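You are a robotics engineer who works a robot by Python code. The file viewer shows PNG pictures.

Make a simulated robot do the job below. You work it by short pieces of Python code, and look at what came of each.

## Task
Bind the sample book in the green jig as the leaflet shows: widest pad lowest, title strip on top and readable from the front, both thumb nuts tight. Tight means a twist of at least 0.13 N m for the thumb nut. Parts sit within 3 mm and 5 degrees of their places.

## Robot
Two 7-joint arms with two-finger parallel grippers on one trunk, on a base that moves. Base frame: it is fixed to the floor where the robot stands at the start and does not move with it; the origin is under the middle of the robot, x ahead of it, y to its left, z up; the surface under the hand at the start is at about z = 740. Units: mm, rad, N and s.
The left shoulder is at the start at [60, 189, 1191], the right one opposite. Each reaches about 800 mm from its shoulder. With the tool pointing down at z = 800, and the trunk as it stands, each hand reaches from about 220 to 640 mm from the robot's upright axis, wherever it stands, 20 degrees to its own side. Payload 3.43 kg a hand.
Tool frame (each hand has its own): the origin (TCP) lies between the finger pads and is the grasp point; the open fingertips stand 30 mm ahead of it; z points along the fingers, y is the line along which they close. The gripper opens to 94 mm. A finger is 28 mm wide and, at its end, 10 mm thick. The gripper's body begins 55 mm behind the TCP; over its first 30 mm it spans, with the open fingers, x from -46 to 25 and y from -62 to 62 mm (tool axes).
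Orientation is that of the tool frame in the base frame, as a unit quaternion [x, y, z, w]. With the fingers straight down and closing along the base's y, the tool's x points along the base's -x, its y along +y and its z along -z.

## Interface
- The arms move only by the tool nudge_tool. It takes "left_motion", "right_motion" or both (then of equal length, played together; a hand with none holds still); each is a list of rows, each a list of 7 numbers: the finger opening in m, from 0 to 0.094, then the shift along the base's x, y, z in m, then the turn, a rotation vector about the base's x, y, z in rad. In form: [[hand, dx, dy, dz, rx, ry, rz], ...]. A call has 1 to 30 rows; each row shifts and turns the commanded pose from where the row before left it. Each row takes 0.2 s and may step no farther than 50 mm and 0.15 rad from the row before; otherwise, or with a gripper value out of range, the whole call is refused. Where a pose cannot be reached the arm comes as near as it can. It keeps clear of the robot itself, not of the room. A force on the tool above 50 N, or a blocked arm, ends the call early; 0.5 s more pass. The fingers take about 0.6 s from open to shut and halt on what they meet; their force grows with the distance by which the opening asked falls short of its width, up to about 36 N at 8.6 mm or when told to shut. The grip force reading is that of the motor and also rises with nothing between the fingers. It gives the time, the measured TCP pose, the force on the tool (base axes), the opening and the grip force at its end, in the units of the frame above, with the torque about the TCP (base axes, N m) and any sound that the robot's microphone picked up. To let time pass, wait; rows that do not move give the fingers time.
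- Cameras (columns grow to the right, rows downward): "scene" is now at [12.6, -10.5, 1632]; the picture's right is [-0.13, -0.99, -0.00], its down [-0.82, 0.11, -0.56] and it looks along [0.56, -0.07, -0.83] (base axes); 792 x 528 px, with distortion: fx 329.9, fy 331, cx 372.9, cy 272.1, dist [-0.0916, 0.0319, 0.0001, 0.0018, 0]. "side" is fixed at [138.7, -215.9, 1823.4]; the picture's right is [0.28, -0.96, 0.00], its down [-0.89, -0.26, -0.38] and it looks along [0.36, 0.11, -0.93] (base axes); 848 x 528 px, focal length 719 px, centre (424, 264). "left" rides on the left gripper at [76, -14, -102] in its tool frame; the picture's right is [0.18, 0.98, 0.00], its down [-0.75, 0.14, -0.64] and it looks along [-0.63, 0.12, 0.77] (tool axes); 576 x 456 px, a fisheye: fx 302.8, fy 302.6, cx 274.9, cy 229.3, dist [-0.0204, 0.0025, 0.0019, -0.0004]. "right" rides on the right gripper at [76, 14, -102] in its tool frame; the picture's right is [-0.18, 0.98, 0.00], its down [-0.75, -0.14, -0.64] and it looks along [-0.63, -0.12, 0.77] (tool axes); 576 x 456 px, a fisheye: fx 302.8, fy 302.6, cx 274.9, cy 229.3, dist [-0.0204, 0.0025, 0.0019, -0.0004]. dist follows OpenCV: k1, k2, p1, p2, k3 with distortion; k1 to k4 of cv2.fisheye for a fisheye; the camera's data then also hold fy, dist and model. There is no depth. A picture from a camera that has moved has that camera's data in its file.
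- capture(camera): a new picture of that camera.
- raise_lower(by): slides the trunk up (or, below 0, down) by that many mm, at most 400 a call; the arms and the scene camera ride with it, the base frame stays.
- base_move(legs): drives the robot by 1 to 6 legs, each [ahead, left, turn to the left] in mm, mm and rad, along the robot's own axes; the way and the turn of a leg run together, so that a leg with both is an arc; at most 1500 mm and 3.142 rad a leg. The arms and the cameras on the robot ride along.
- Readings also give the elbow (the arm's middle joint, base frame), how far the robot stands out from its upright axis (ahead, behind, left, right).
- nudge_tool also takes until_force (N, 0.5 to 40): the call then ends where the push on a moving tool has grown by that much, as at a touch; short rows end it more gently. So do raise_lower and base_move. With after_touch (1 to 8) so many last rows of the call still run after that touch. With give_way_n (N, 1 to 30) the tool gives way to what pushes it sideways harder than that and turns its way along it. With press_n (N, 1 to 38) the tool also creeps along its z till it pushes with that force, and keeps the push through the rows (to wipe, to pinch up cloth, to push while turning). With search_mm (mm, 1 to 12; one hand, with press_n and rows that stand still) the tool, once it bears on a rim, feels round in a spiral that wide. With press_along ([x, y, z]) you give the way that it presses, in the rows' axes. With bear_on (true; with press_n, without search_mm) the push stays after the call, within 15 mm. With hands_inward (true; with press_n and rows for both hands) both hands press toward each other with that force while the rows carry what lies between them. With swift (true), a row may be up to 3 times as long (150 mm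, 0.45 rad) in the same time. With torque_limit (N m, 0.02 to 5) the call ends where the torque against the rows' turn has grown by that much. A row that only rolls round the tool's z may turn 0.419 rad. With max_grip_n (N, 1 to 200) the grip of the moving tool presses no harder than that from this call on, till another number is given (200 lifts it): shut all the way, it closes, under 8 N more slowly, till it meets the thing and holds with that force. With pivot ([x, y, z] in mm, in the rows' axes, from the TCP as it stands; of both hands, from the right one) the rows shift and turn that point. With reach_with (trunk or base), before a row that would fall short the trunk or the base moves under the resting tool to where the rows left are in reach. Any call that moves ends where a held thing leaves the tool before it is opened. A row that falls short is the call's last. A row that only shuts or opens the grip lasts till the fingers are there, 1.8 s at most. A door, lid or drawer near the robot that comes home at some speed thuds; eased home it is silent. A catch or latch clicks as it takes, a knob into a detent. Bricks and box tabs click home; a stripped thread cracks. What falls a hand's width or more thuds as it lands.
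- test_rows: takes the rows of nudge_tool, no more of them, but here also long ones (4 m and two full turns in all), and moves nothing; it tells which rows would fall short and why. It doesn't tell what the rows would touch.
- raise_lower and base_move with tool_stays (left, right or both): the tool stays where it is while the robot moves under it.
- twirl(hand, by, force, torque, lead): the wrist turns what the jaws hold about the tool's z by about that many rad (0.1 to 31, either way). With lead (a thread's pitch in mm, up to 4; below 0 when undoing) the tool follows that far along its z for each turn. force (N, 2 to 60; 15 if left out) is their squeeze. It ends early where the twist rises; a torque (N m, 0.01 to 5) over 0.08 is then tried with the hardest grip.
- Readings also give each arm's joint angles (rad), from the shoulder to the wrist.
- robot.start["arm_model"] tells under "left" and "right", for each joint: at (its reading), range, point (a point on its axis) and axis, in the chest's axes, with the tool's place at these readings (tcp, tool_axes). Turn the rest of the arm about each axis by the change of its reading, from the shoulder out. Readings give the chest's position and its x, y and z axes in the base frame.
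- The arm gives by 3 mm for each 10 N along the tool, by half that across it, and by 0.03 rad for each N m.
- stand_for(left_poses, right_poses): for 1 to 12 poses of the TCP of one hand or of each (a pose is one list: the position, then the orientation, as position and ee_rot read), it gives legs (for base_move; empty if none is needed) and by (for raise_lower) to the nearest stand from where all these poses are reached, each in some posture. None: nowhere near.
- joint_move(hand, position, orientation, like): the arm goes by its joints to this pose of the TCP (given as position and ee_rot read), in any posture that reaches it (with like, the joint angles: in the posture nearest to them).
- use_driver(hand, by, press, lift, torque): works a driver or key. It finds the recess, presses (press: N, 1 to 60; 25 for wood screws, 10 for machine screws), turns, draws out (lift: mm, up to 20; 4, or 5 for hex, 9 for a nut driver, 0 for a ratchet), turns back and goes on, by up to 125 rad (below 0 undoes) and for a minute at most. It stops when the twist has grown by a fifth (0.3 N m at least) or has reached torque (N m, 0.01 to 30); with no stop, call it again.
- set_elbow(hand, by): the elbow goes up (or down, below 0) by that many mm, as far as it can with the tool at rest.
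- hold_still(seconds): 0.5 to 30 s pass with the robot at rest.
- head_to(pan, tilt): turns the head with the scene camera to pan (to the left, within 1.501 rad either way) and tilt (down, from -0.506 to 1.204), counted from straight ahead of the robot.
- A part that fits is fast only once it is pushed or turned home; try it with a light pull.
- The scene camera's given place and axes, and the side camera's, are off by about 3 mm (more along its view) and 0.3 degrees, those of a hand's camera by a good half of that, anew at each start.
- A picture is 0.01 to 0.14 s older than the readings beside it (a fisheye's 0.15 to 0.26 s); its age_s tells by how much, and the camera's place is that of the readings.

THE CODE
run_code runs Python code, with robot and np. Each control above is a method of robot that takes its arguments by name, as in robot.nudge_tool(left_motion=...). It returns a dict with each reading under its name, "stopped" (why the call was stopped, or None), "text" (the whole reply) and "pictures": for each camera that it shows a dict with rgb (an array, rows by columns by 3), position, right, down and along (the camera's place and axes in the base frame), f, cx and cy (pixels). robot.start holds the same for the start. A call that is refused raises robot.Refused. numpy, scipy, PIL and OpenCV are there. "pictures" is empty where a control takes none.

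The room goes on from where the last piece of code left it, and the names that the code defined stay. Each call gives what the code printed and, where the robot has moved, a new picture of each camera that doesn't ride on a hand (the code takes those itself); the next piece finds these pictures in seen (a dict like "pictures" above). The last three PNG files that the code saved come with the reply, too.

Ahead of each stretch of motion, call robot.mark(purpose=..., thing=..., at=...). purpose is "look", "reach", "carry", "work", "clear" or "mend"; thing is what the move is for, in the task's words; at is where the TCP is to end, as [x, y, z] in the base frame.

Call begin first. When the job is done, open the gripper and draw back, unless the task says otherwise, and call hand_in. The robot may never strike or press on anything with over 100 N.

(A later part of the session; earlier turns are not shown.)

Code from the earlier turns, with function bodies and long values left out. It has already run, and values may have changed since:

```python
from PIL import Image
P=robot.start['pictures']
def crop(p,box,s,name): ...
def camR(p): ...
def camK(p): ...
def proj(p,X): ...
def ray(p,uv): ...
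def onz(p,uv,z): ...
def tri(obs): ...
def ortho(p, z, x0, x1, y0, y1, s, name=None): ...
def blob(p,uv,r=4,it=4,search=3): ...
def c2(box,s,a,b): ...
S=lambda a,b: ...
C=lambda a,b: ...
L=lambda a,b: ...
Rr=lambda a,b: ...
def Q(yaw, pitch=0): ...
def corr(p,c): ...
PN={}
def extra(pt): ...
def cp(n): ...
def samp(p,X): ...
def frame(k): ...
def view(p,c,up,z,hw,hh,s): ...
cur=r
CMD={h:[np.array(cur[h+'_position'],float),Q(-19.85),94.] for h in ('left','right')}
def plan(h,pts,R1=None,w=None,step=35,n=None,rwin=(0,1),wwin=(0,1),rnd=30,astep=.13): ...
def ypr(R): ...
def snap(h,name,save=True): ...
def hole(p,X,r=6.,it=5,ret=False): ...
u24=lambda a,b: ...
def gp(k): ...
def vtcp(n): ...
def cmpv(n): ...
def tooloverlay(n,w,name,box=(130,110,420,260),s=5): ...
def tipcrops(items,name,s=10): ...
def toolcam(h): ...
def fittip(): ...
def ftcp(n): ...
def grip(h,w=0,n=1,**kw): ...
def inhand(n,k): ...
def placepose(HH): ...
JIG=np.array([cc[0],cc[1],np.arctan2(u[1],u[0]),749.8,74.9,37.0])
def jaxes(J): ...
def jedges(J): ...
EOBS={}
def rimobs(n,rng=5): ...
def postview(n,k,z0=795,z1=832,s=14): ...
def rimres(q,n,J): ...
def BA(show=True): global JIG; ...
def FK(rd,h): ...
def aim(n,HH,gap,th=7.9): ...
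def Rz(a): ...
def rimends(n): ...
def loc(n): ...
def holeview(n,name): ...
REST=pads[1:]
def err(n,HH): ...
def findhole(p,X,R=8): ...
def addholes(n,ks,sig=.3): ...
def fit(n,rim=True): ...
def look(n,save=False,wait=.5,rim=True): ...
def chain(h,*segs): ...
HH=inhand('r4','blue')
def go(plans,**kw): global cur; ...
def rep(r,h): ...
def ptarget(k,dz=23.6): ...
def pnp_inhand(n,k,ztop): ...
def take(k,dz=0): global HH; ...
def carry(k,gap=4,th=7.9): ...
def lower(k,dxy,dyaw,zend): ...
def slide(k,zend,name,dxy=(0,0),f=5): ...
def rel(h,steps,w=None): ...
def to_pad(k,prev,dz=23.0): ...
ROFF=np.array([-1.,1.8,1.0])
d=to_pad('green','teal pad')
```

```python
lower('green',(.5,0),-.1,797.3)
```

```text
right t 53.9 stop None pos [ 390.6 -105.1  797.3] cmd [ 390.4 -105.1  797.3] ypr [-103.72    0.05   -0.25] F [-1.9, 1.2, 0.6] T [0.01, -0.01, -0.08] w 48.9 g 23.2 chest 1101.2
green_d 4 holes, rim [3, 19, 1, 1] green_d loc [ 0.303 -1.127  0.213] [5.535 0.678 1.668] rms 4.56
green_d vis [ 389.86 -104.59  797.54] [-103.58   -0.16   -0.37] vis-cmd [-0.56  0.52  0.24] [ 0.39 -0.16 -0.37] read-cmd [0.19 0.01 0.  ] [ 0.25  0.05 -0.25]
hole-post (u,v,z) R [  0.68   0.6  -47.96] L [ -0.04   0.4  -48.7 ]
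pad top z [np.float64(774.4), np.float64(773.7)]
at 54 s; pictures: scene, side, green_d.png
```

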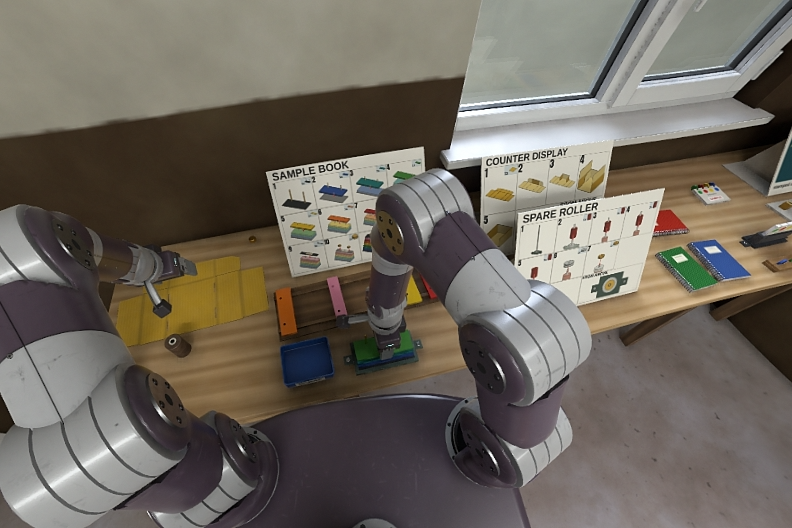

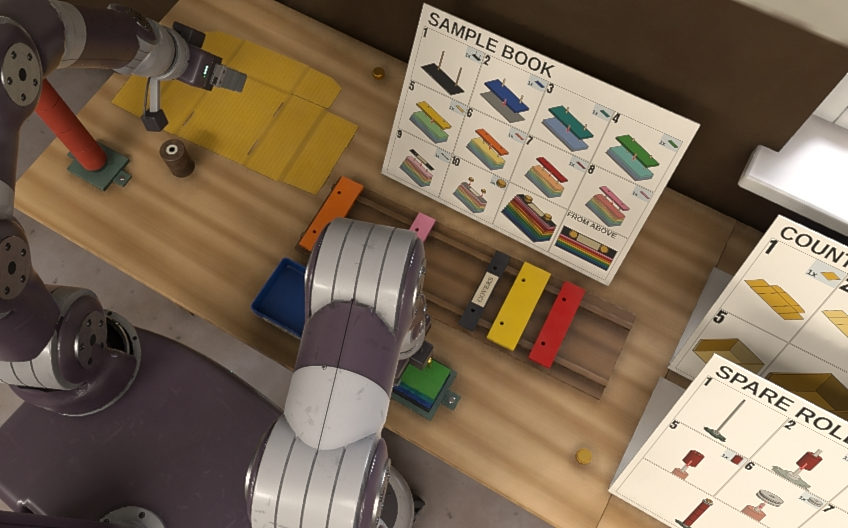

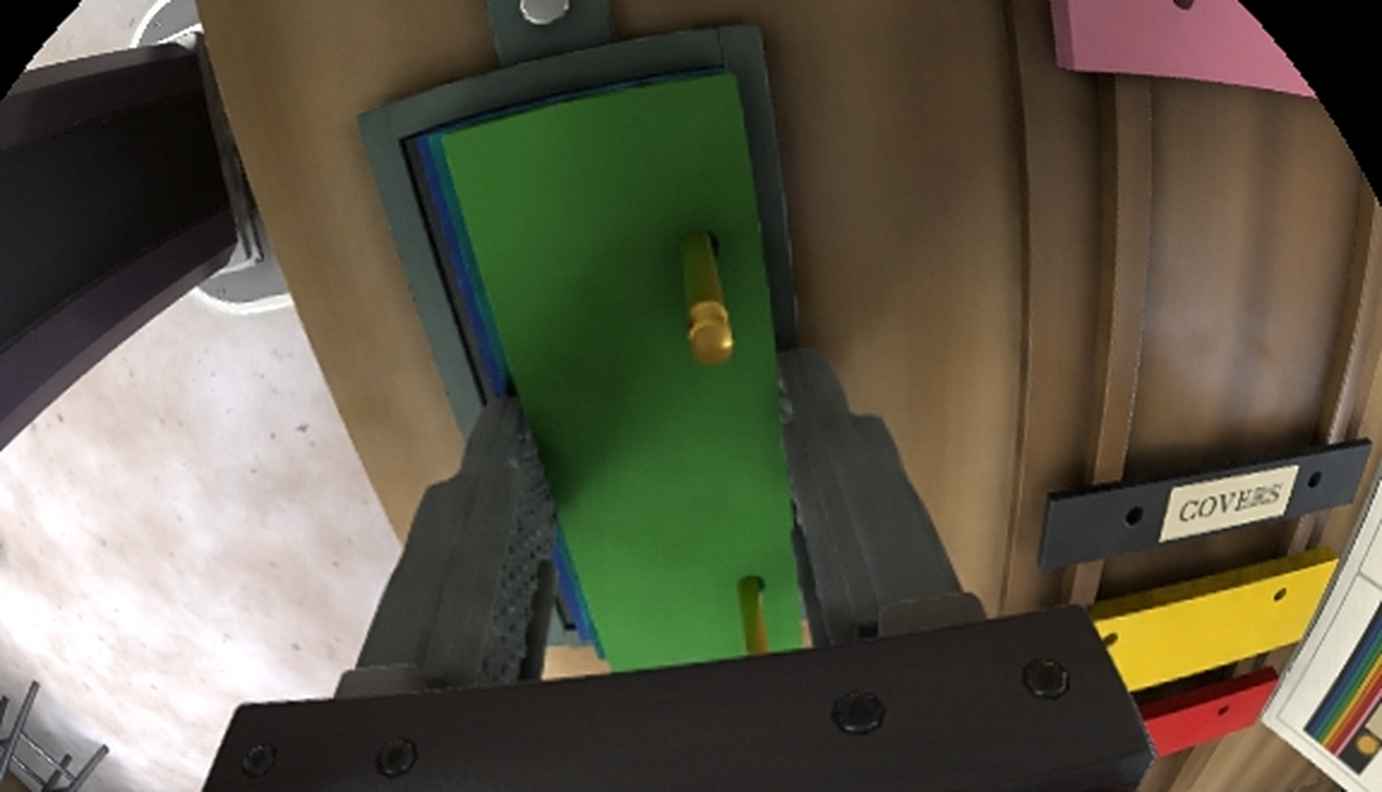

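```python
def rimobs(n,rng=4):
    # outer edge of the rim only (the stack hides the inner one)
    p=cp(n); out=[]; ts=np.arange(-3,11.01,.1); Hh,Ww=p['rgb'].shape[:2]
    for e,(o,a,nr,hl) in enumerate(jedges(JIG)):
        if e==2: continue
        l=[]
        for s in np.arange(-hl-1,hl+1.1,3.):
            X=o+a*s; uv=proj(p,[X-nr*3,X+nr*10])
            if uv.min()<2 or uv[:,0].max()>Ww-3 or uv[:,1].max()>Hh-3: continue
            pr=samp(p,X+ts[:,None,None]*nr+np.linspace(-1,1,3)[None,:,None]*a).mean(1)
            gn=(pr[:,1]-pr[:,0])/(pr[:,1]+10); cr=np.where((gn[:-1]>0)&(gn[1:]<=0))[0]; cr=cr[(cr>=18)&(cr<len(ts)-20)]
            if not len(cr): continue
            j=cr[abs(ts[cr]-4).argmin()]; A_,B_=pr[j-18:j-12].mean(0),pr[j+13:j+19].mean(0)
            if not(1.08<A_[1]/A_[0]<1.6 and .98<A_[1]/A_[2]<1.35 and B_[0]/B_[1]>1.1): continue
            g=np.linalg.norm(np.gradient(pr,axis=0),axis=1)[j-12:j+13]; wv=np.clip(g-.4*g.max(),0,None); t=(ts[j-12:j+13]*wv).sum()/wv.sum()-3.92
            l.append((e,proj(p,X+nr*t)[0],t,s))
        if len(l)>=2:
            t=np.array([x[2] for x in l]); out+=[x for x in l if abs(x[2]-np.median(t))<1.0]
    EOBS[n]=out
def rimends(n): pass
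REST0=list(REST)
for n in ('green_j','teal_d4'):
    REST[:]=REST0; fit(n); REST[:]=['title']; PN.pop(n); fit(n)
REST[:]=REST0
ROFF=np.array([-1.1,1.2,-.3]); JOFF=np.array([-.6,.65,.3]); JYAW=.25
def fixHH(HH):
    c=toolcam('right')['position']; s=80.15/np.linalg.norm(HH[0]-HH[1]); s=1+(s-1)*.6; return [c+(h-c)*s for h in HH]
d=to_pad('yellow','green pad')
assert np.abs(d).max()<3.5
take('yellow',float(d[2])); HH=fixHH(HH); carry('yellow')
```

```text
green_j 5 holes, rim [4, 3, 0, 18] green_j loc [ 0.321 -0.776  0.305] [ 0.16   0.934 -1.538] rms 0.62
green_j vis [ 388.76 -104.24  854.49] [-103.6     0.03   -0.17] vis-cmd [-1.16  0.87 -0.5 ] [ 0.27  0.03 -0.17] read-cmd [-1.71 -0.29 -0.59] [ 0.22  0.05 -0.25]
green_j 2 holes, rim [4, 3, 0, 18] green_j loc [ 0.329 -0.752  0.361] [-0.079  1.343 -1.996] rms 0.63
green_j vis [ 388.71 -104.25  854.44] [-103.63    0.05   -0.17] vis-cmd [-1.21  0.86 -0.54] [ 0.24  0.05 -0.17] read-cmd [-1.71 -0.29 -0.59] [ 0.22  0.05 -0.25]
teal_d4 5 holes, rim [3, 3, 0, 18] teal_d4 loc [-1.287  0.875 -0.19 ] [ 1.159 -2.216 -1.377] rms 0.53
teal_d4 vis [ 386.55 -103.56  839.24] [-103.59   -0.09    0.06] vis-cmd [-0.64  1.37  0.64] [ 0.14 -0.09  0.06] read-cmd [-1.2   0.73  1.2 ] [ 0.09 -0.07  0.09]
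teal_d4 2 holes, rim [3, 3, 0, 18] teal_d4 loc [-1.27   0.9   -0.157] [ 0.993 -1.889 -1.643] rms 0.55
teal_d4 vis [ 386.52 -103.57  839.22] [-103.62   -0.08    0.06] vis-cmd [-0.67  1.35  0.62] [ 0.12 -0.08  0.06] read-cmd [-1.2   0.73  1.2 ] [ 0.09 -0.07  0.09]
right t 54.8 stop None pos [ 389.7 -104.2  799.9] cmd [ 390.4 -105.1  799.3] ypr [-103.65   -0.23    0.11] F [-0.4, -0.1, 0.2] T [-0.01, -0.01, 0.01] w 58.0 g 0.1 chest 1101.2
18 every row is in reach
right t 58.9 stop None pos [ 530.4 -254.4  786. ] cmd [ 530.7 -253.7  783.6] ypr [-11.59   0.11  -0.01] F [-0.8, 0.3, 0.4] T [-0.02, -0.04, 0.02] w 58.0 g 0.0 chest 1100.6
yellow_a 5 holes, rim [0, 0, 0, 0] yellow_a loc [0.792 0.387 1.132] [ 0.169 -1.968 -1.618] rms 0.41
yellow_a vis [ 530.53 -252.53  784.65] [-11.54   0.11   0.02] vis-cmd [-0.19  1.18  1.02] [-0.04  0.11  0.02] read-cmd [-0.32 -0.69  2.37] [-0.09  0.11 -0.01]
to target [-0.911  0.023 -1.318]
right t 59.7 stop None pos [ 529.2 -252.4  783.5] cmd [ 530.7 -253.7  782.3] ypr [-11.14   0.01   0.11] F [-0.4, -1.3, 3.3] T [0.01, 0.02, 0.02] w 44.1 g 22.3 chest 1100.6
yellow_g 3 holes, rim [0, 0, 0, 0] yellow_g loc [ 1.07  -0.713  1.461] [-0.181  0.068 -2.128] rms 0.53
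yellow_g vis [ 530.57 -252.33  781.95] [-11.21   0.3    0.02] vis-cmd [-0.14  1.38 -0.37] [0.29 0.3  0.02] read-cmd [-1.52  1.31  1.18] [0.36 0.01 0.11]
in hand [array([-39.482,  10.688,  21.388]), array([40.581, 10.858, 21.852])] 80.0642399648478
16 every row is in reach
right t 63.3 stop None pos [ 390.2 -106.5  856. ] cmd [ 392.1 -106.3  854.2] ypr [-103.65   -0.09   -0.07] F [0.5, -0.1, -0.4] T [0.0, -0.01, 0.03] w 44.1 g 22.5 chest 1100.7
yellow_j 3 holes, rim [8, 33, 0, 18] yellow_j loc [-0.013 -0.367 -1.877] [-0.267  0.722 -1.459] rms 0.52
yellow_j vis [ 391.18 -106.    855.09] [-103.8    -0.02   -0.14] vis-cmd [-0.89  0.33  0.91] [ 0.15 -0.02 -0.14] read-cmd [-1.87 -0.17  1.83] [ 0.31 -0.09 -0.07]
in hand now [array([-39.654,  10.833,  21.467]), array([40.187, 10.842, 21.931])]
hole-post (u,v,z) R [ 0.48 -0.33 11.24] L [ 0.34 -0.2  10.73]
(array([ 0.289,  0.324, -0.612]), np.float64(0.09728309783689326))
at 63 s; pictures: scene, side, yellow_a.png, yellow_j.png, a.png
```

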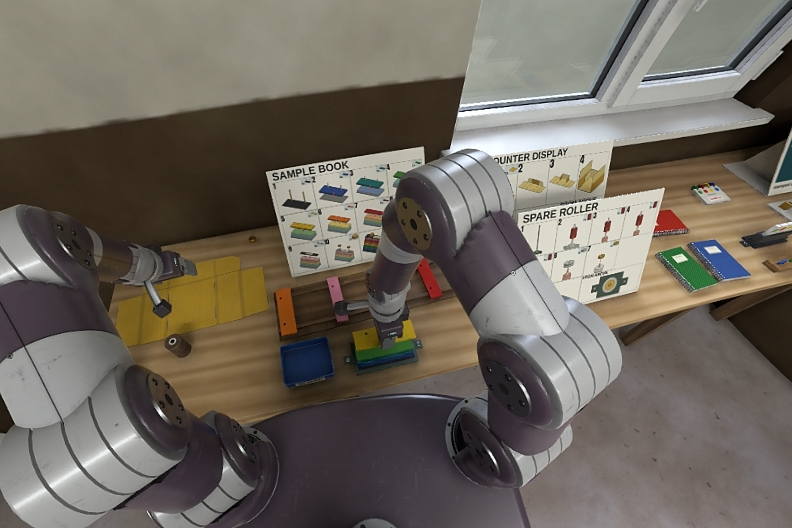

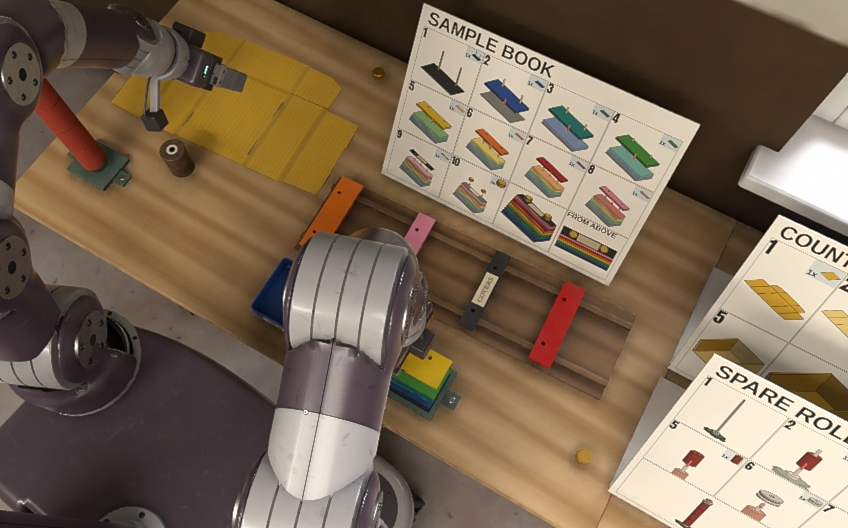

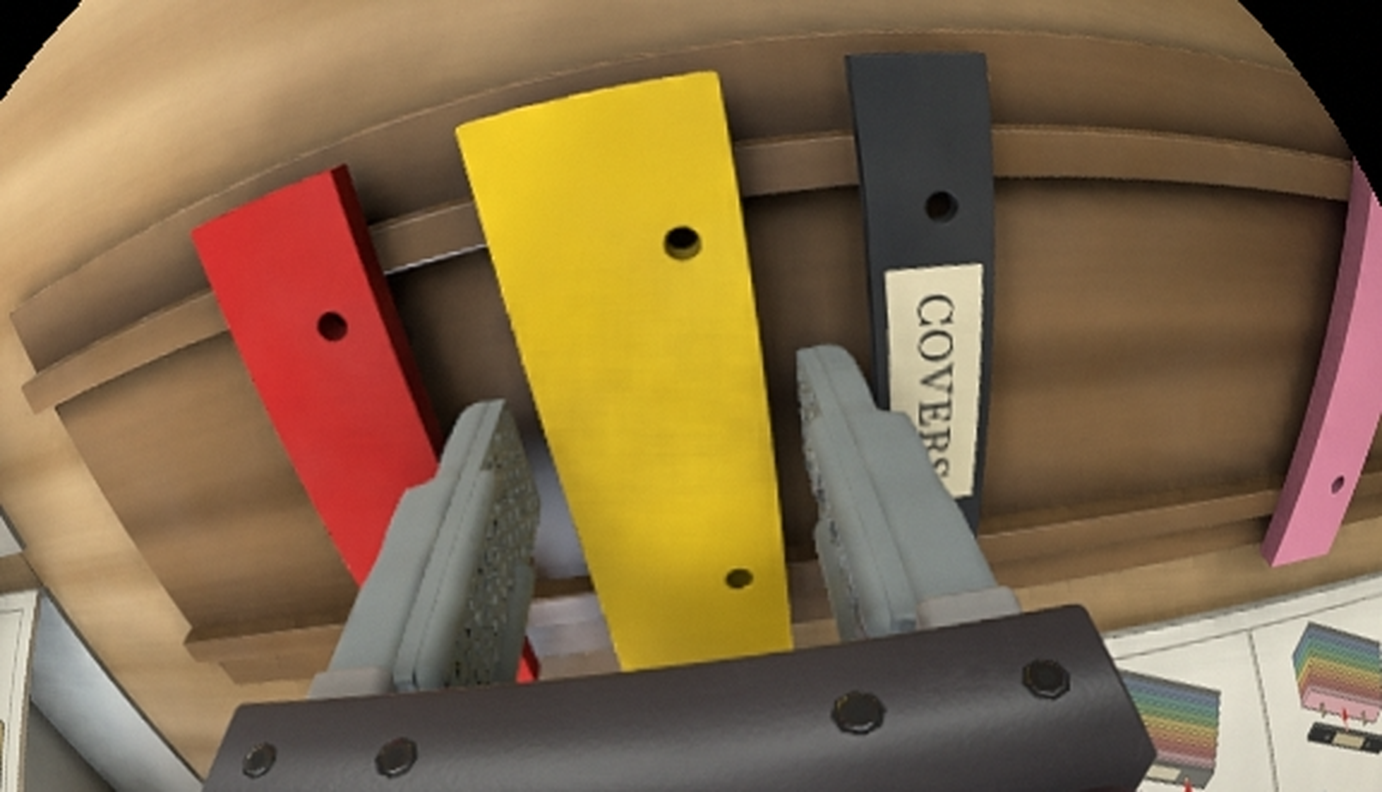

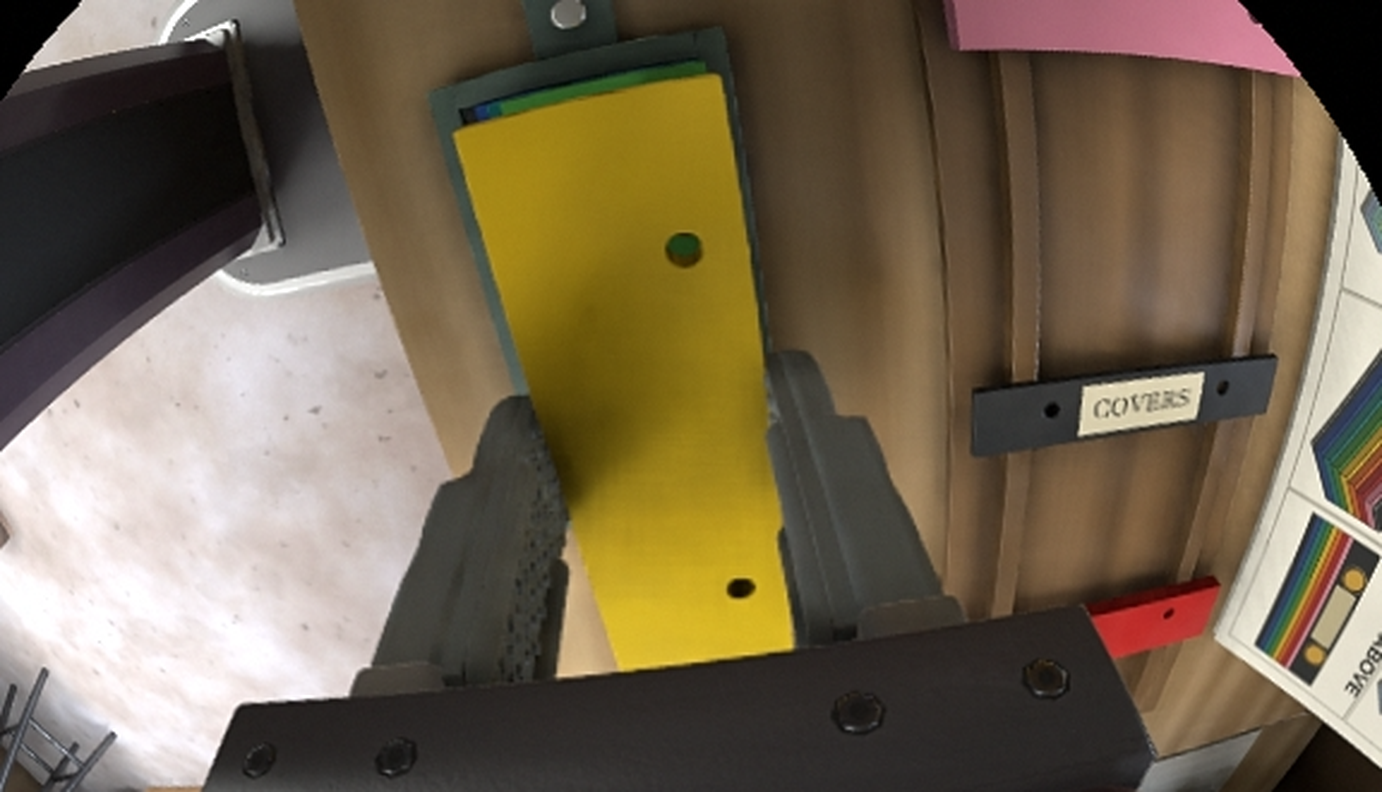

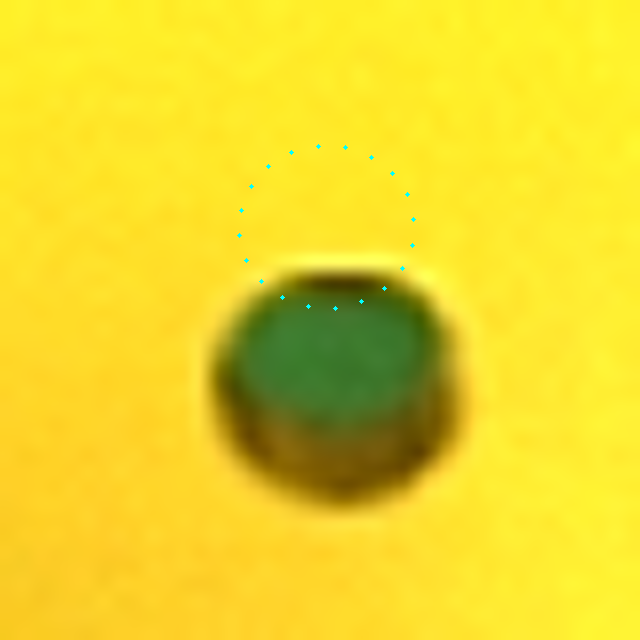

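```python
lower('yellow',(.2,.5),0,803.5)
```

```text
right t 67.0 stop stopped in row 15 (right hand): the force on the tool changed by as much as was asked; the commanded pose now lies on the row's line, as far along as the tool got pos [ 391.8 -105.7  804.9] cmd [ 392.3 -105.8  803.7] ypr [-103.65    0.      0.  ] F [0.0, -0.2, 0.1] T [-0.02, -0.03, 0.03] w 44.1 g 23.0 chest 1100.6
yellow_d 3 holes, rim [25, 29, 0, 15] yellow_d loc [ 0.883 -0.026  0.056] [0.087 1.62  1.875] rms 0.6
yellow_d vis [ 392.33 -104.92  804.49] [-103.72    0.01   -0.17] vis-cmd [0.07 0.91 0.79] [ 0.23  0.01 -0.17] read-cmd [-0.47  0.13  1.2 ] [0.31 0.   0.  ]
hole-post (u,v,z) R [ -0.88   0.57 -39.38] L [ -1.02   0.6  -39.85]
pad top z [np.float64(783.0), np.float64(782.5)]
at 67 s; pictures: scene, side, yellow_d.png
```

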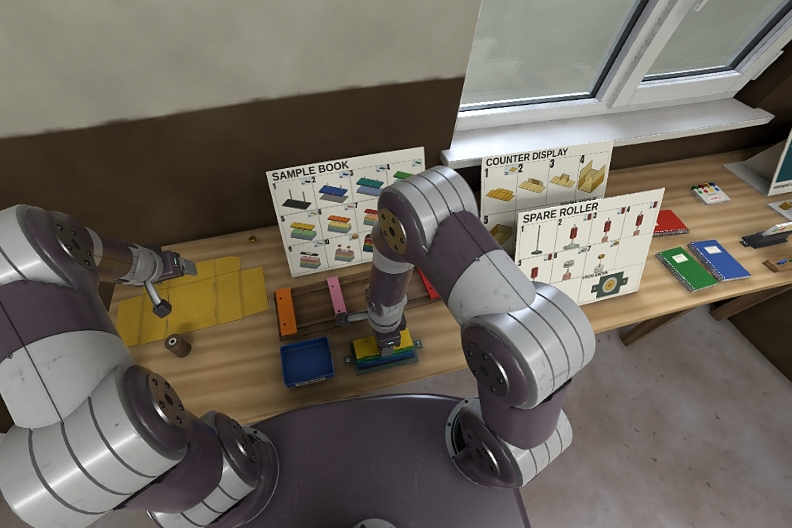

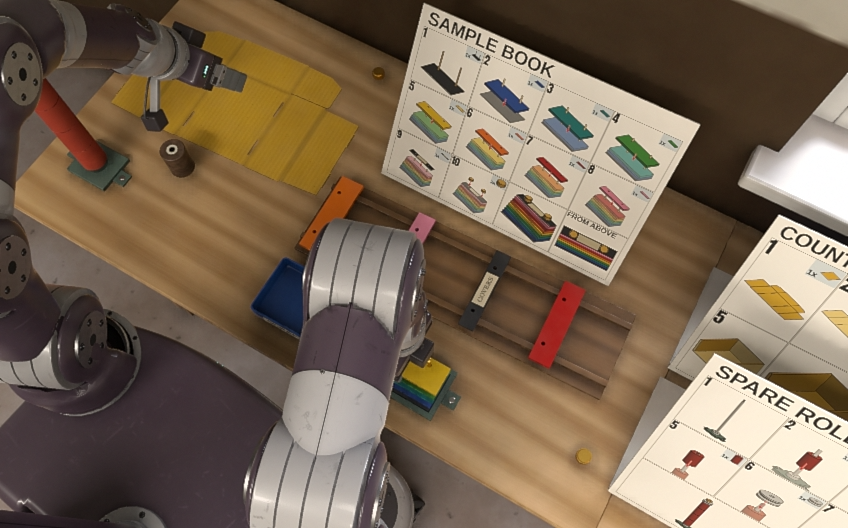

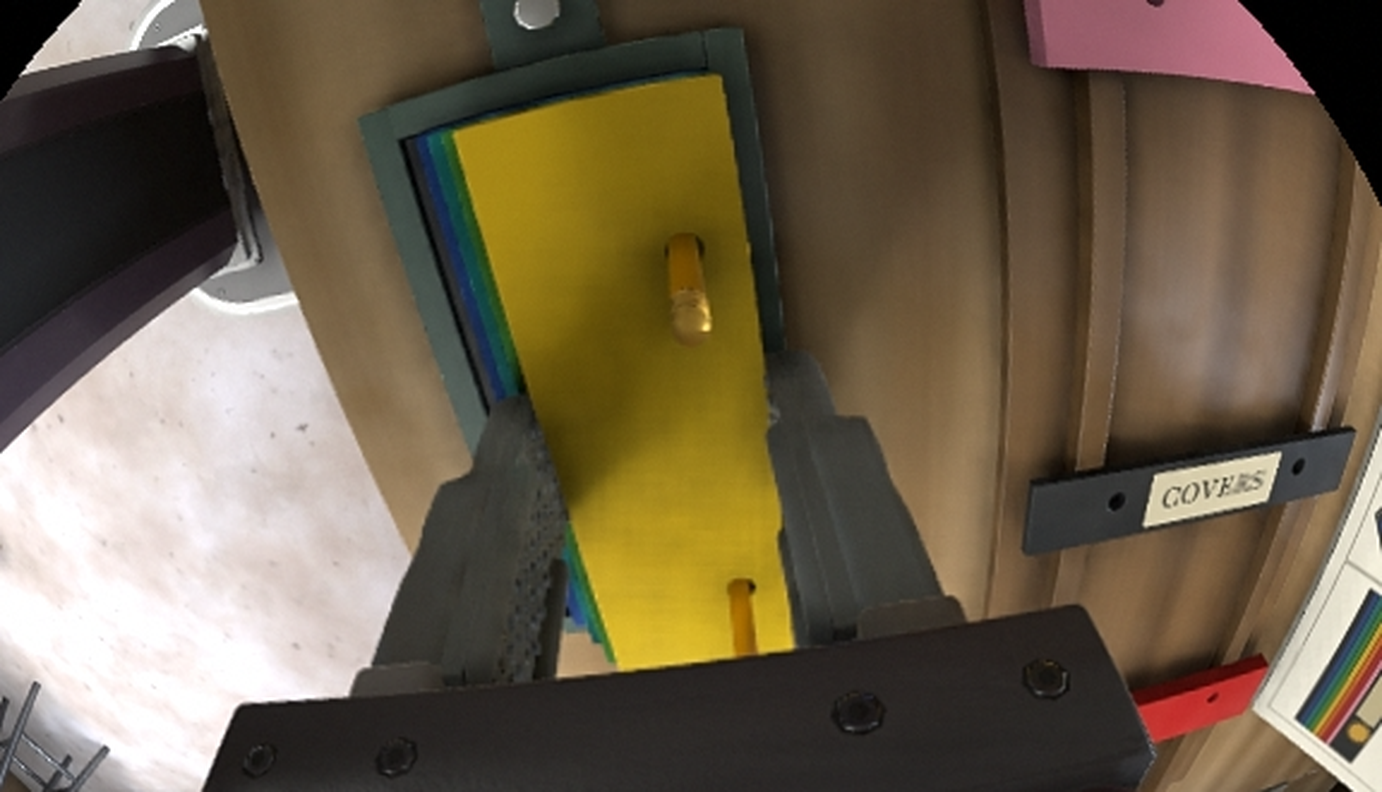

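```python
ROFF=np.array([-.8,1.5,-.2])
d=to_pad('orange','yellow pad')
assert np.abs(d).max()<3.5
take('orange',float(d[2]*.6+.3)); HH=fixHH(HH); carry('orange')
```

```text
right t 68.1 stop None pos [ 393.  -105.6  806.3] cmd [ 392.3 -105.8  805.7] ypr [-103.65   -0.18   -0.14] F [-0.1, -0.5, 0.4] T [-0.01, 0.0, 0.01] w 52.6 g 0.0 chest 1100.7
18 every row is in reach
right t 72.3 stop None pos [597.5  77.9 783.4] cmd [597.9  77.6 783.5] ypr [-11.02   0.23  -0.02] F [0.4, -0.6, -0.2] T [0.03, 0.01, -0.03] w 52.6 g 0.0 chest 1100.9
orange_a 4 holes, rim [0, 0, 0, 0] orange_a loc [0.746 0.343 0.12 ] [ 0.561 -1.257 -1.027] rms 0.4
orange_a vis [598.82  79.62 783.06] [-11.13   0.28   0.11] vis-cmd [ 0.93  2.   -0.47] [0.37 0.28 0.11] read-cmd [-0.39  0.27 -0.14] [ 0.48  0.23 -0.02]
to target [-1.733 -0.496  0.273]
right t 73.5 stop None pos [599.3  78.  785.7] cmd [597.9  77.6 784. ] ypr [-10.91   0.33  -0.15] F [0.2, -0.5, -0.4] T [0.0, -0.04, 0.01] w 38.8 g 22.4 chest 1100.9
orange_g 2 holes, rim [0, 0, 0, 0] orange_g loc [ 0.207 -0.992  0.685] [-0.597 -2.341 -2.732] rms 0.44
orange_g vis [599.05  79.88 783.73] [-11.09   0.31   0.09] vis-cmd [ 1.16  2.25 -0.27] [0.41 0.31 0.09] read-cmd [1.41 0.37 1.7 ] [ 0.59  0.33 -0.15]
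in hand [array([-38.66 ,   8.275,  23.179]), array([41.969,  8.465, 23.658])] 80.62991552357579
16 every row is in reach
right t 77.2 stop None pos [ 392.5 -107.7  858.7] cmd [ 394.  -108.3  855.4] ypr [-103.72    0.23   -0.11] F [0.5, 0.2, -0.8] T [0.01, 0.01, 0.0] w 38.8 g 22.8 chest 1100.7
orange_j 3 holes, rim [33, 34, 0, 18] orange_j loc [ 0.547  0.831 -0.516] [0.242 2.595 0.157] rms 0.56
orange_j vis [ 393.7  -107.33  857.75] [-103.86    0.26   -0.19] vis-cmd [-0.34  0.94  2.31] [ 0.07  0.26 -0.19] read-cmd [-1.55  0.57  3.25] [ 0.22  0.23 -0.11]
in hand now [array([-38.299,   8.038,  22.733]), array([41.915,  8.55 , 23.211])]
hole-post (u,v,z) R [-0.26 -0.03 12.46] L [-0.63  0.22 12.32]
(array([-0.255, -0.295, -2.006]), np.float64(0.17620401778015093))
at 77 s; pictures: scene, side, orange_a.png, orange_j.png, a.png
```

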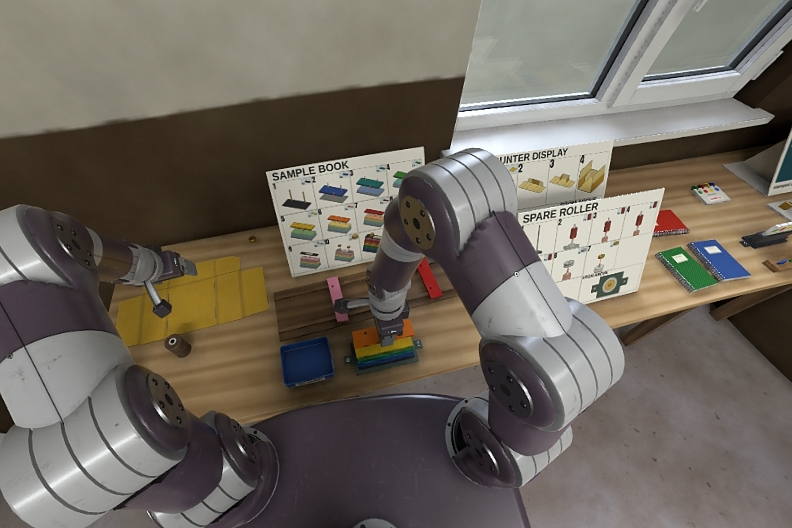

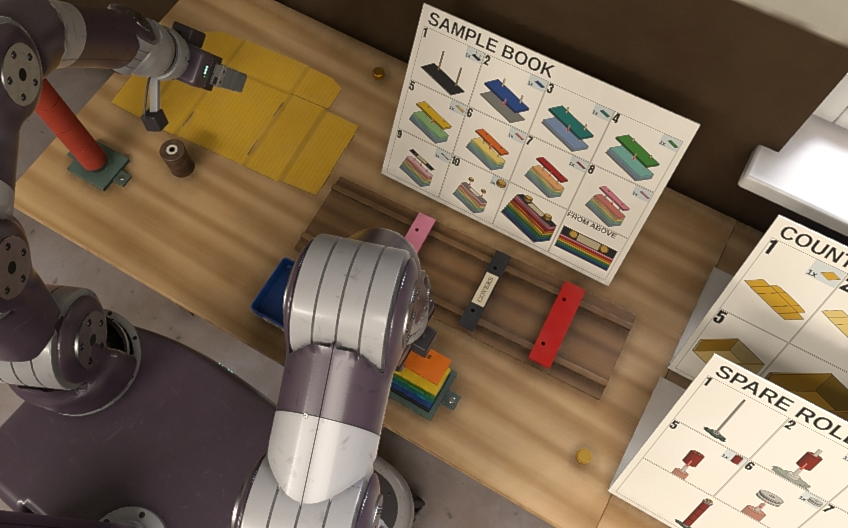

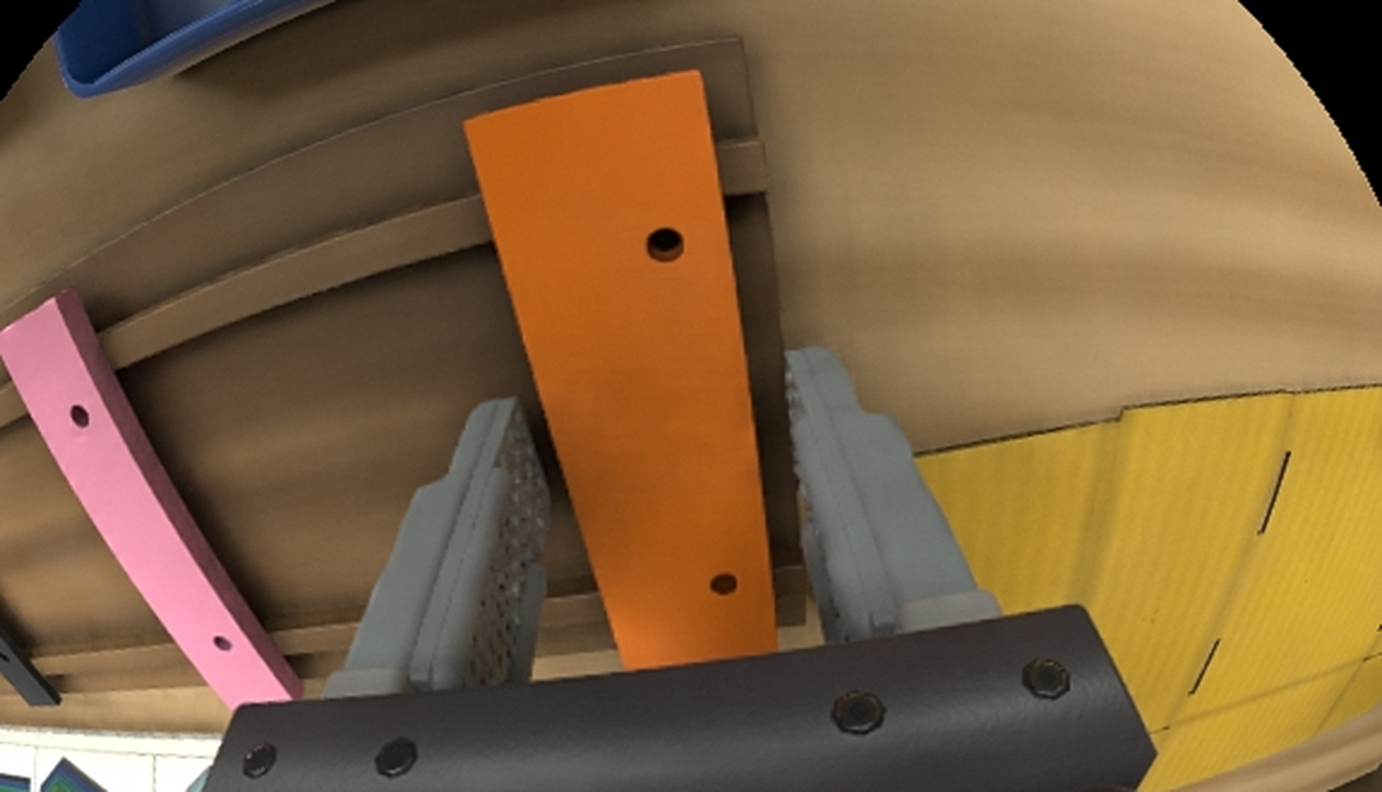

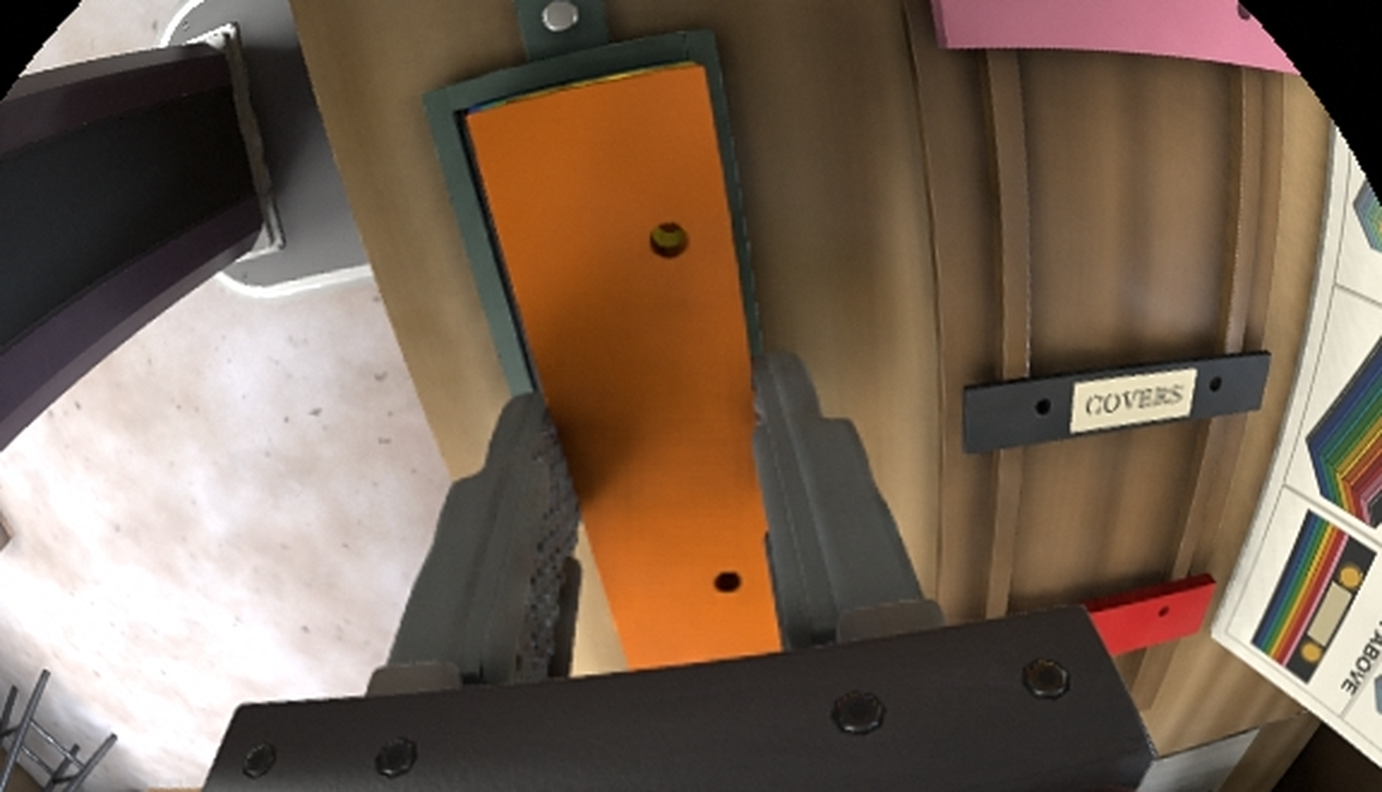

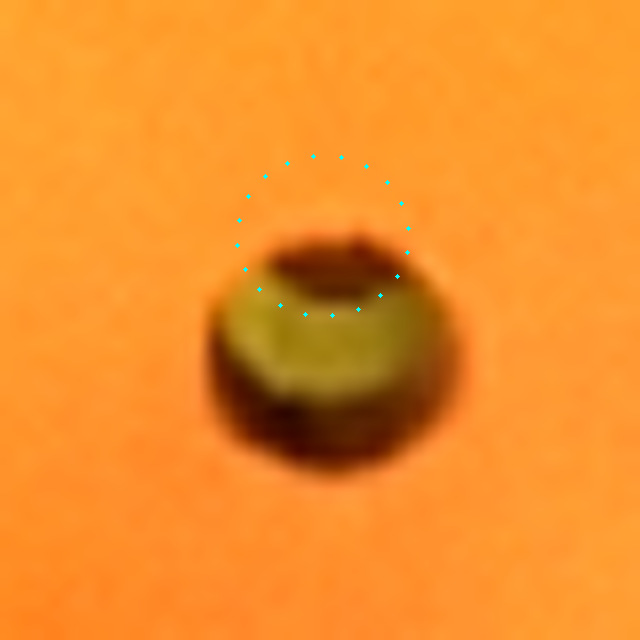

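```python
lower('orange',(.05,0),.25,812.5)
Image.fromarray(np.hstack([postview(n,'PL') for n in ('green_d','yellow_d','orange_d')])).save('a.png')
```

```text
right t 79.2 stop stopped in row 7 (right hand): the force on the tool changed by as much as was asked; the commanded pose now lies on the row's line, as far along as the tool got pos [ 392.5 -106.4  840.7] cmd [ 394.1 -108.3  839.5] ypr [-103.72    0.23   -0.11] F [0.2, -0.4, 0.0] T [-0.04, -0.05, 0.01] w 38.8 g 22.2 chest 1100.6
orange_d 3 holes, rim [31, 32, 0, 16] orange_d loc [ 0.171 -0.573  0.78 ] [ 0.158  1.095 -0.982] rms 0.55
orange_d vis [ 393.25 -107.63  840.02] [-103.74    0.23   -0.27] vis-cmd [-0.85  0.64  0.52] [-0.06  0.23 -0.27] read-cmd [-1.6   1.87  1.2 ] [-0.03  0.23 -0.11]
hole-post (u,v,z) R [ 0.14 -0.35 -5.26] L [-0.23 -0.28 -5.45]
pad top z [np.float64(817.1), np.float64(816.9)]
green_d PL (np.int64(279), np.int64(129))
yellow_d PL (np.int64(270), np.int64(121))
orange_d PL (np.int64(263), np.int64(85))
at 79 s; pictures: scene, side, orange_d.png, a.png
```

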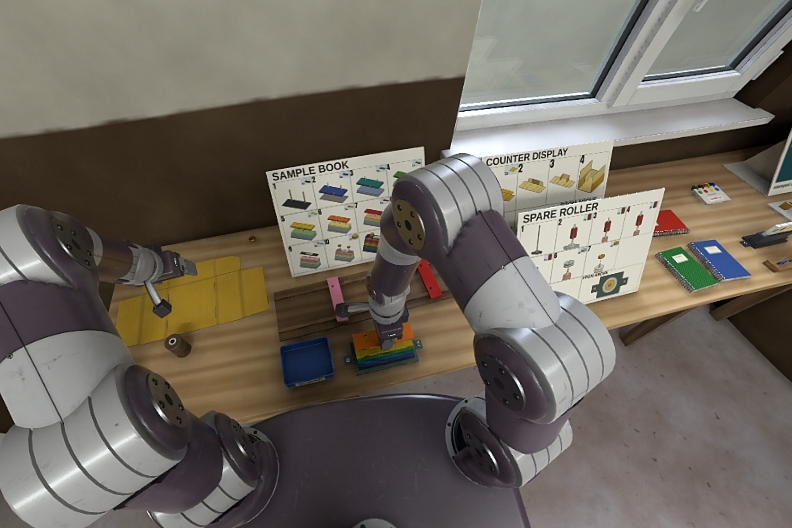

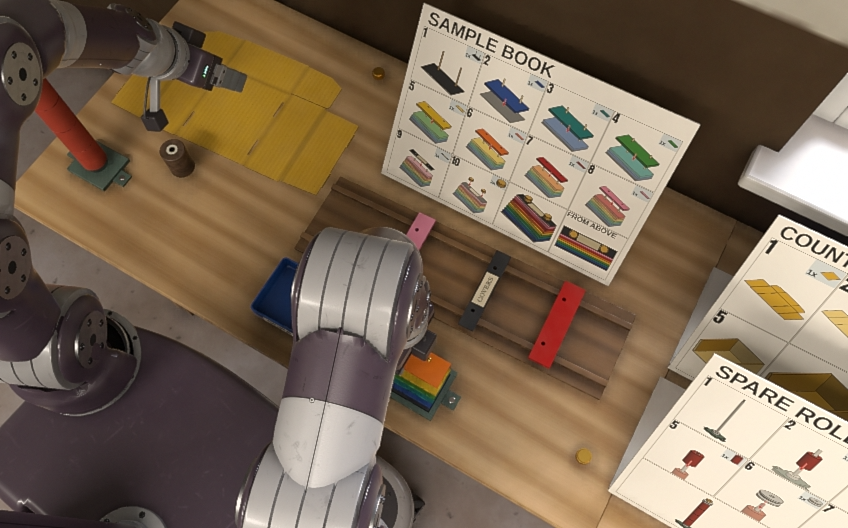

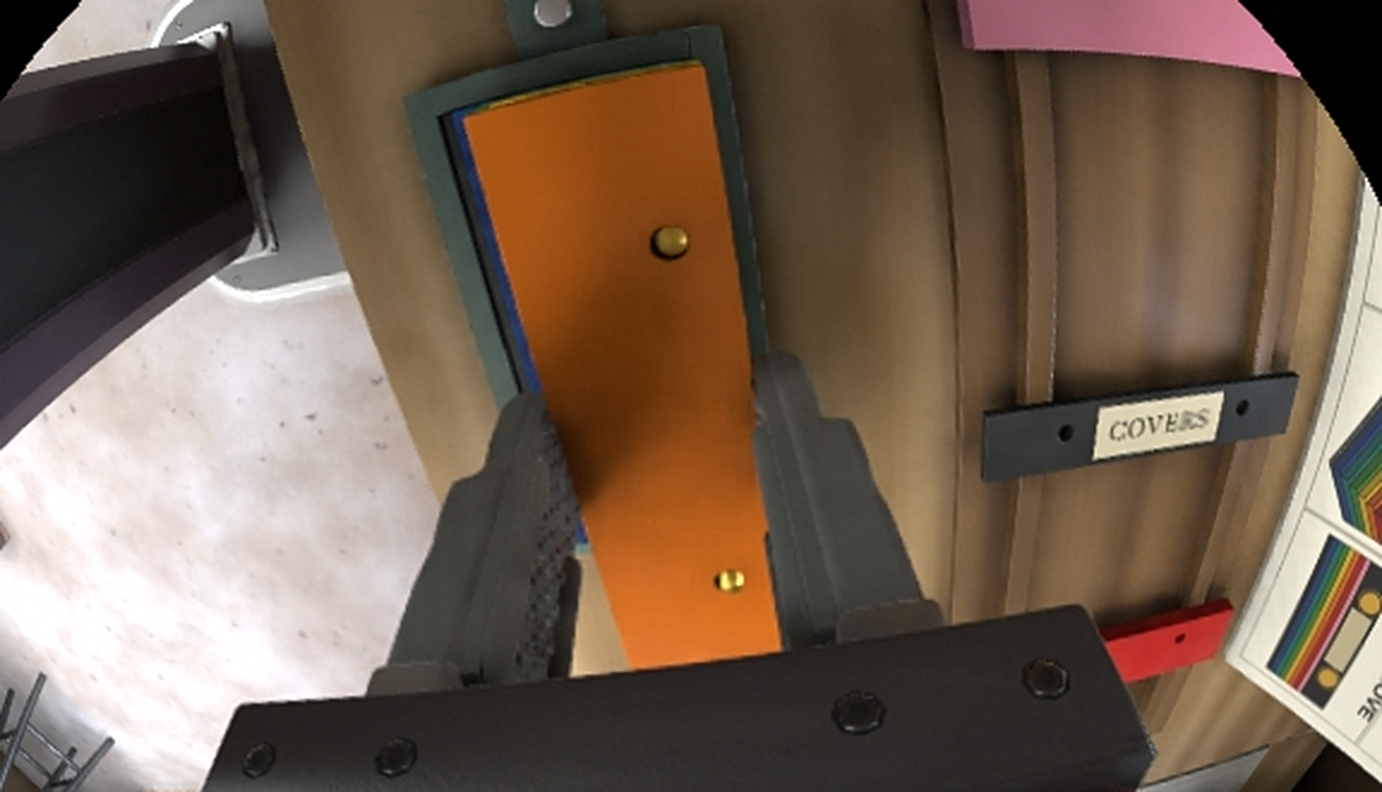

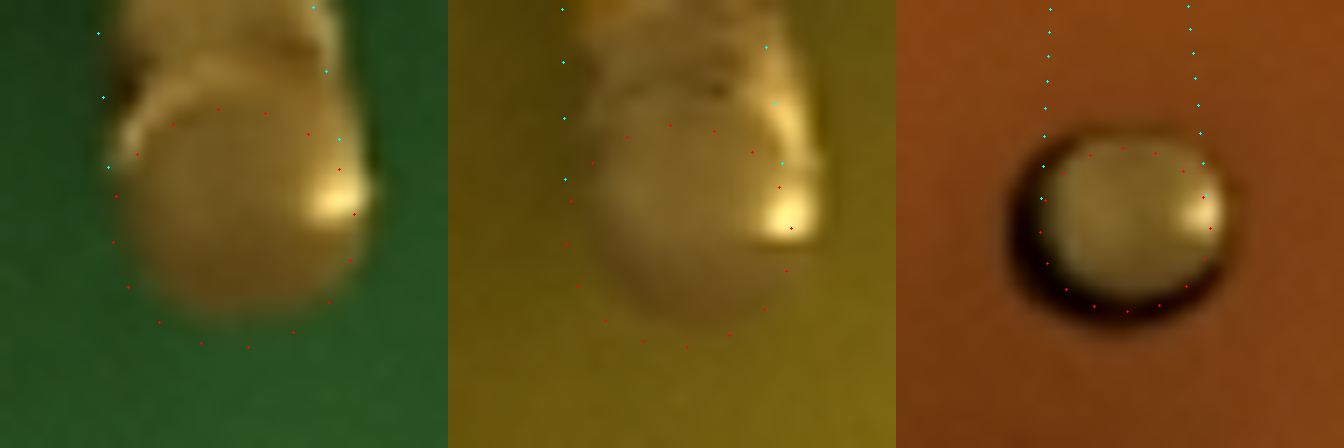

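```python
def unstick(k,du,dv,zend,name):
    st=[(du*.25,dv*.25,-1.2),(du*.3,dv*.3,-.3),(du*.3,dv*.3,-.3),(du*.15,dv*.15,-.5),(0,0,-1),(0,0,-2)]
    rest=CMD['right'][0][2]-5.3-zend
    if rest>5:
        n=int(np.ceil((rest-4)/5)); st+=[(-du*.3/n,-dv*.5/n,-(rest-4)/n)]*n+[(0,0,-2)]*2
    elif rest>0: st+=[(0,0,-rest/2)]*2
    go({'right':rel('right',st)},until_force=6)
    look(name,True,.3); err(name,HH); X,R=vtcp(name); print('pad top',[(X+R.apply(h))[2].round(1) for h in HH])
    Image.fromarray(np.hstack([postview(name,k) for k in ('PL','PR')])).save('a.png')
unstick('orange',-.75,1.0,812.6,'orange_d2')
```

```text
right t 81.9 stop None pos [ 394.8 -108.1  813.8] cmd [ 394.7 -107.9  812.6] ypr [-103.07    0.05   -0.25] F [-0.1, -0.2, -0.6] T [-0.01, 0.0, -0.02] w 38.8 g 22.7 chest 1100.7
orange_d2 3 holes, rim [27, 33, 0, 15] orange_d2 loc [-0.676  0.706 -2.408] [0.452 0.152 2.785] rms 0.61
orange_d2 vis [ 394.15 -106.88  815.2 ] [-103.26    0.16   -0.35] vis-cmd [-0.56  1.    2.6 ] [ 0.43  0.16 -0.35] read-cmd [ 0.09 -0.22  1.2 ] [ 0.61  0.05 -0.25]
hole-post (u,v,z) R [ -0.84   0.63 -30.05] L [ -1.21   0.02 -30.33]
pad top [np.float64(792.3), np.float64(792.1)]
orange_d2 PL (np.int64(263), np.int64(107))
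orange_d2 PR (np.int64(289), np.int64(262))
at 82 s; pictures: scene, side, orange_d2.png, a.png
```

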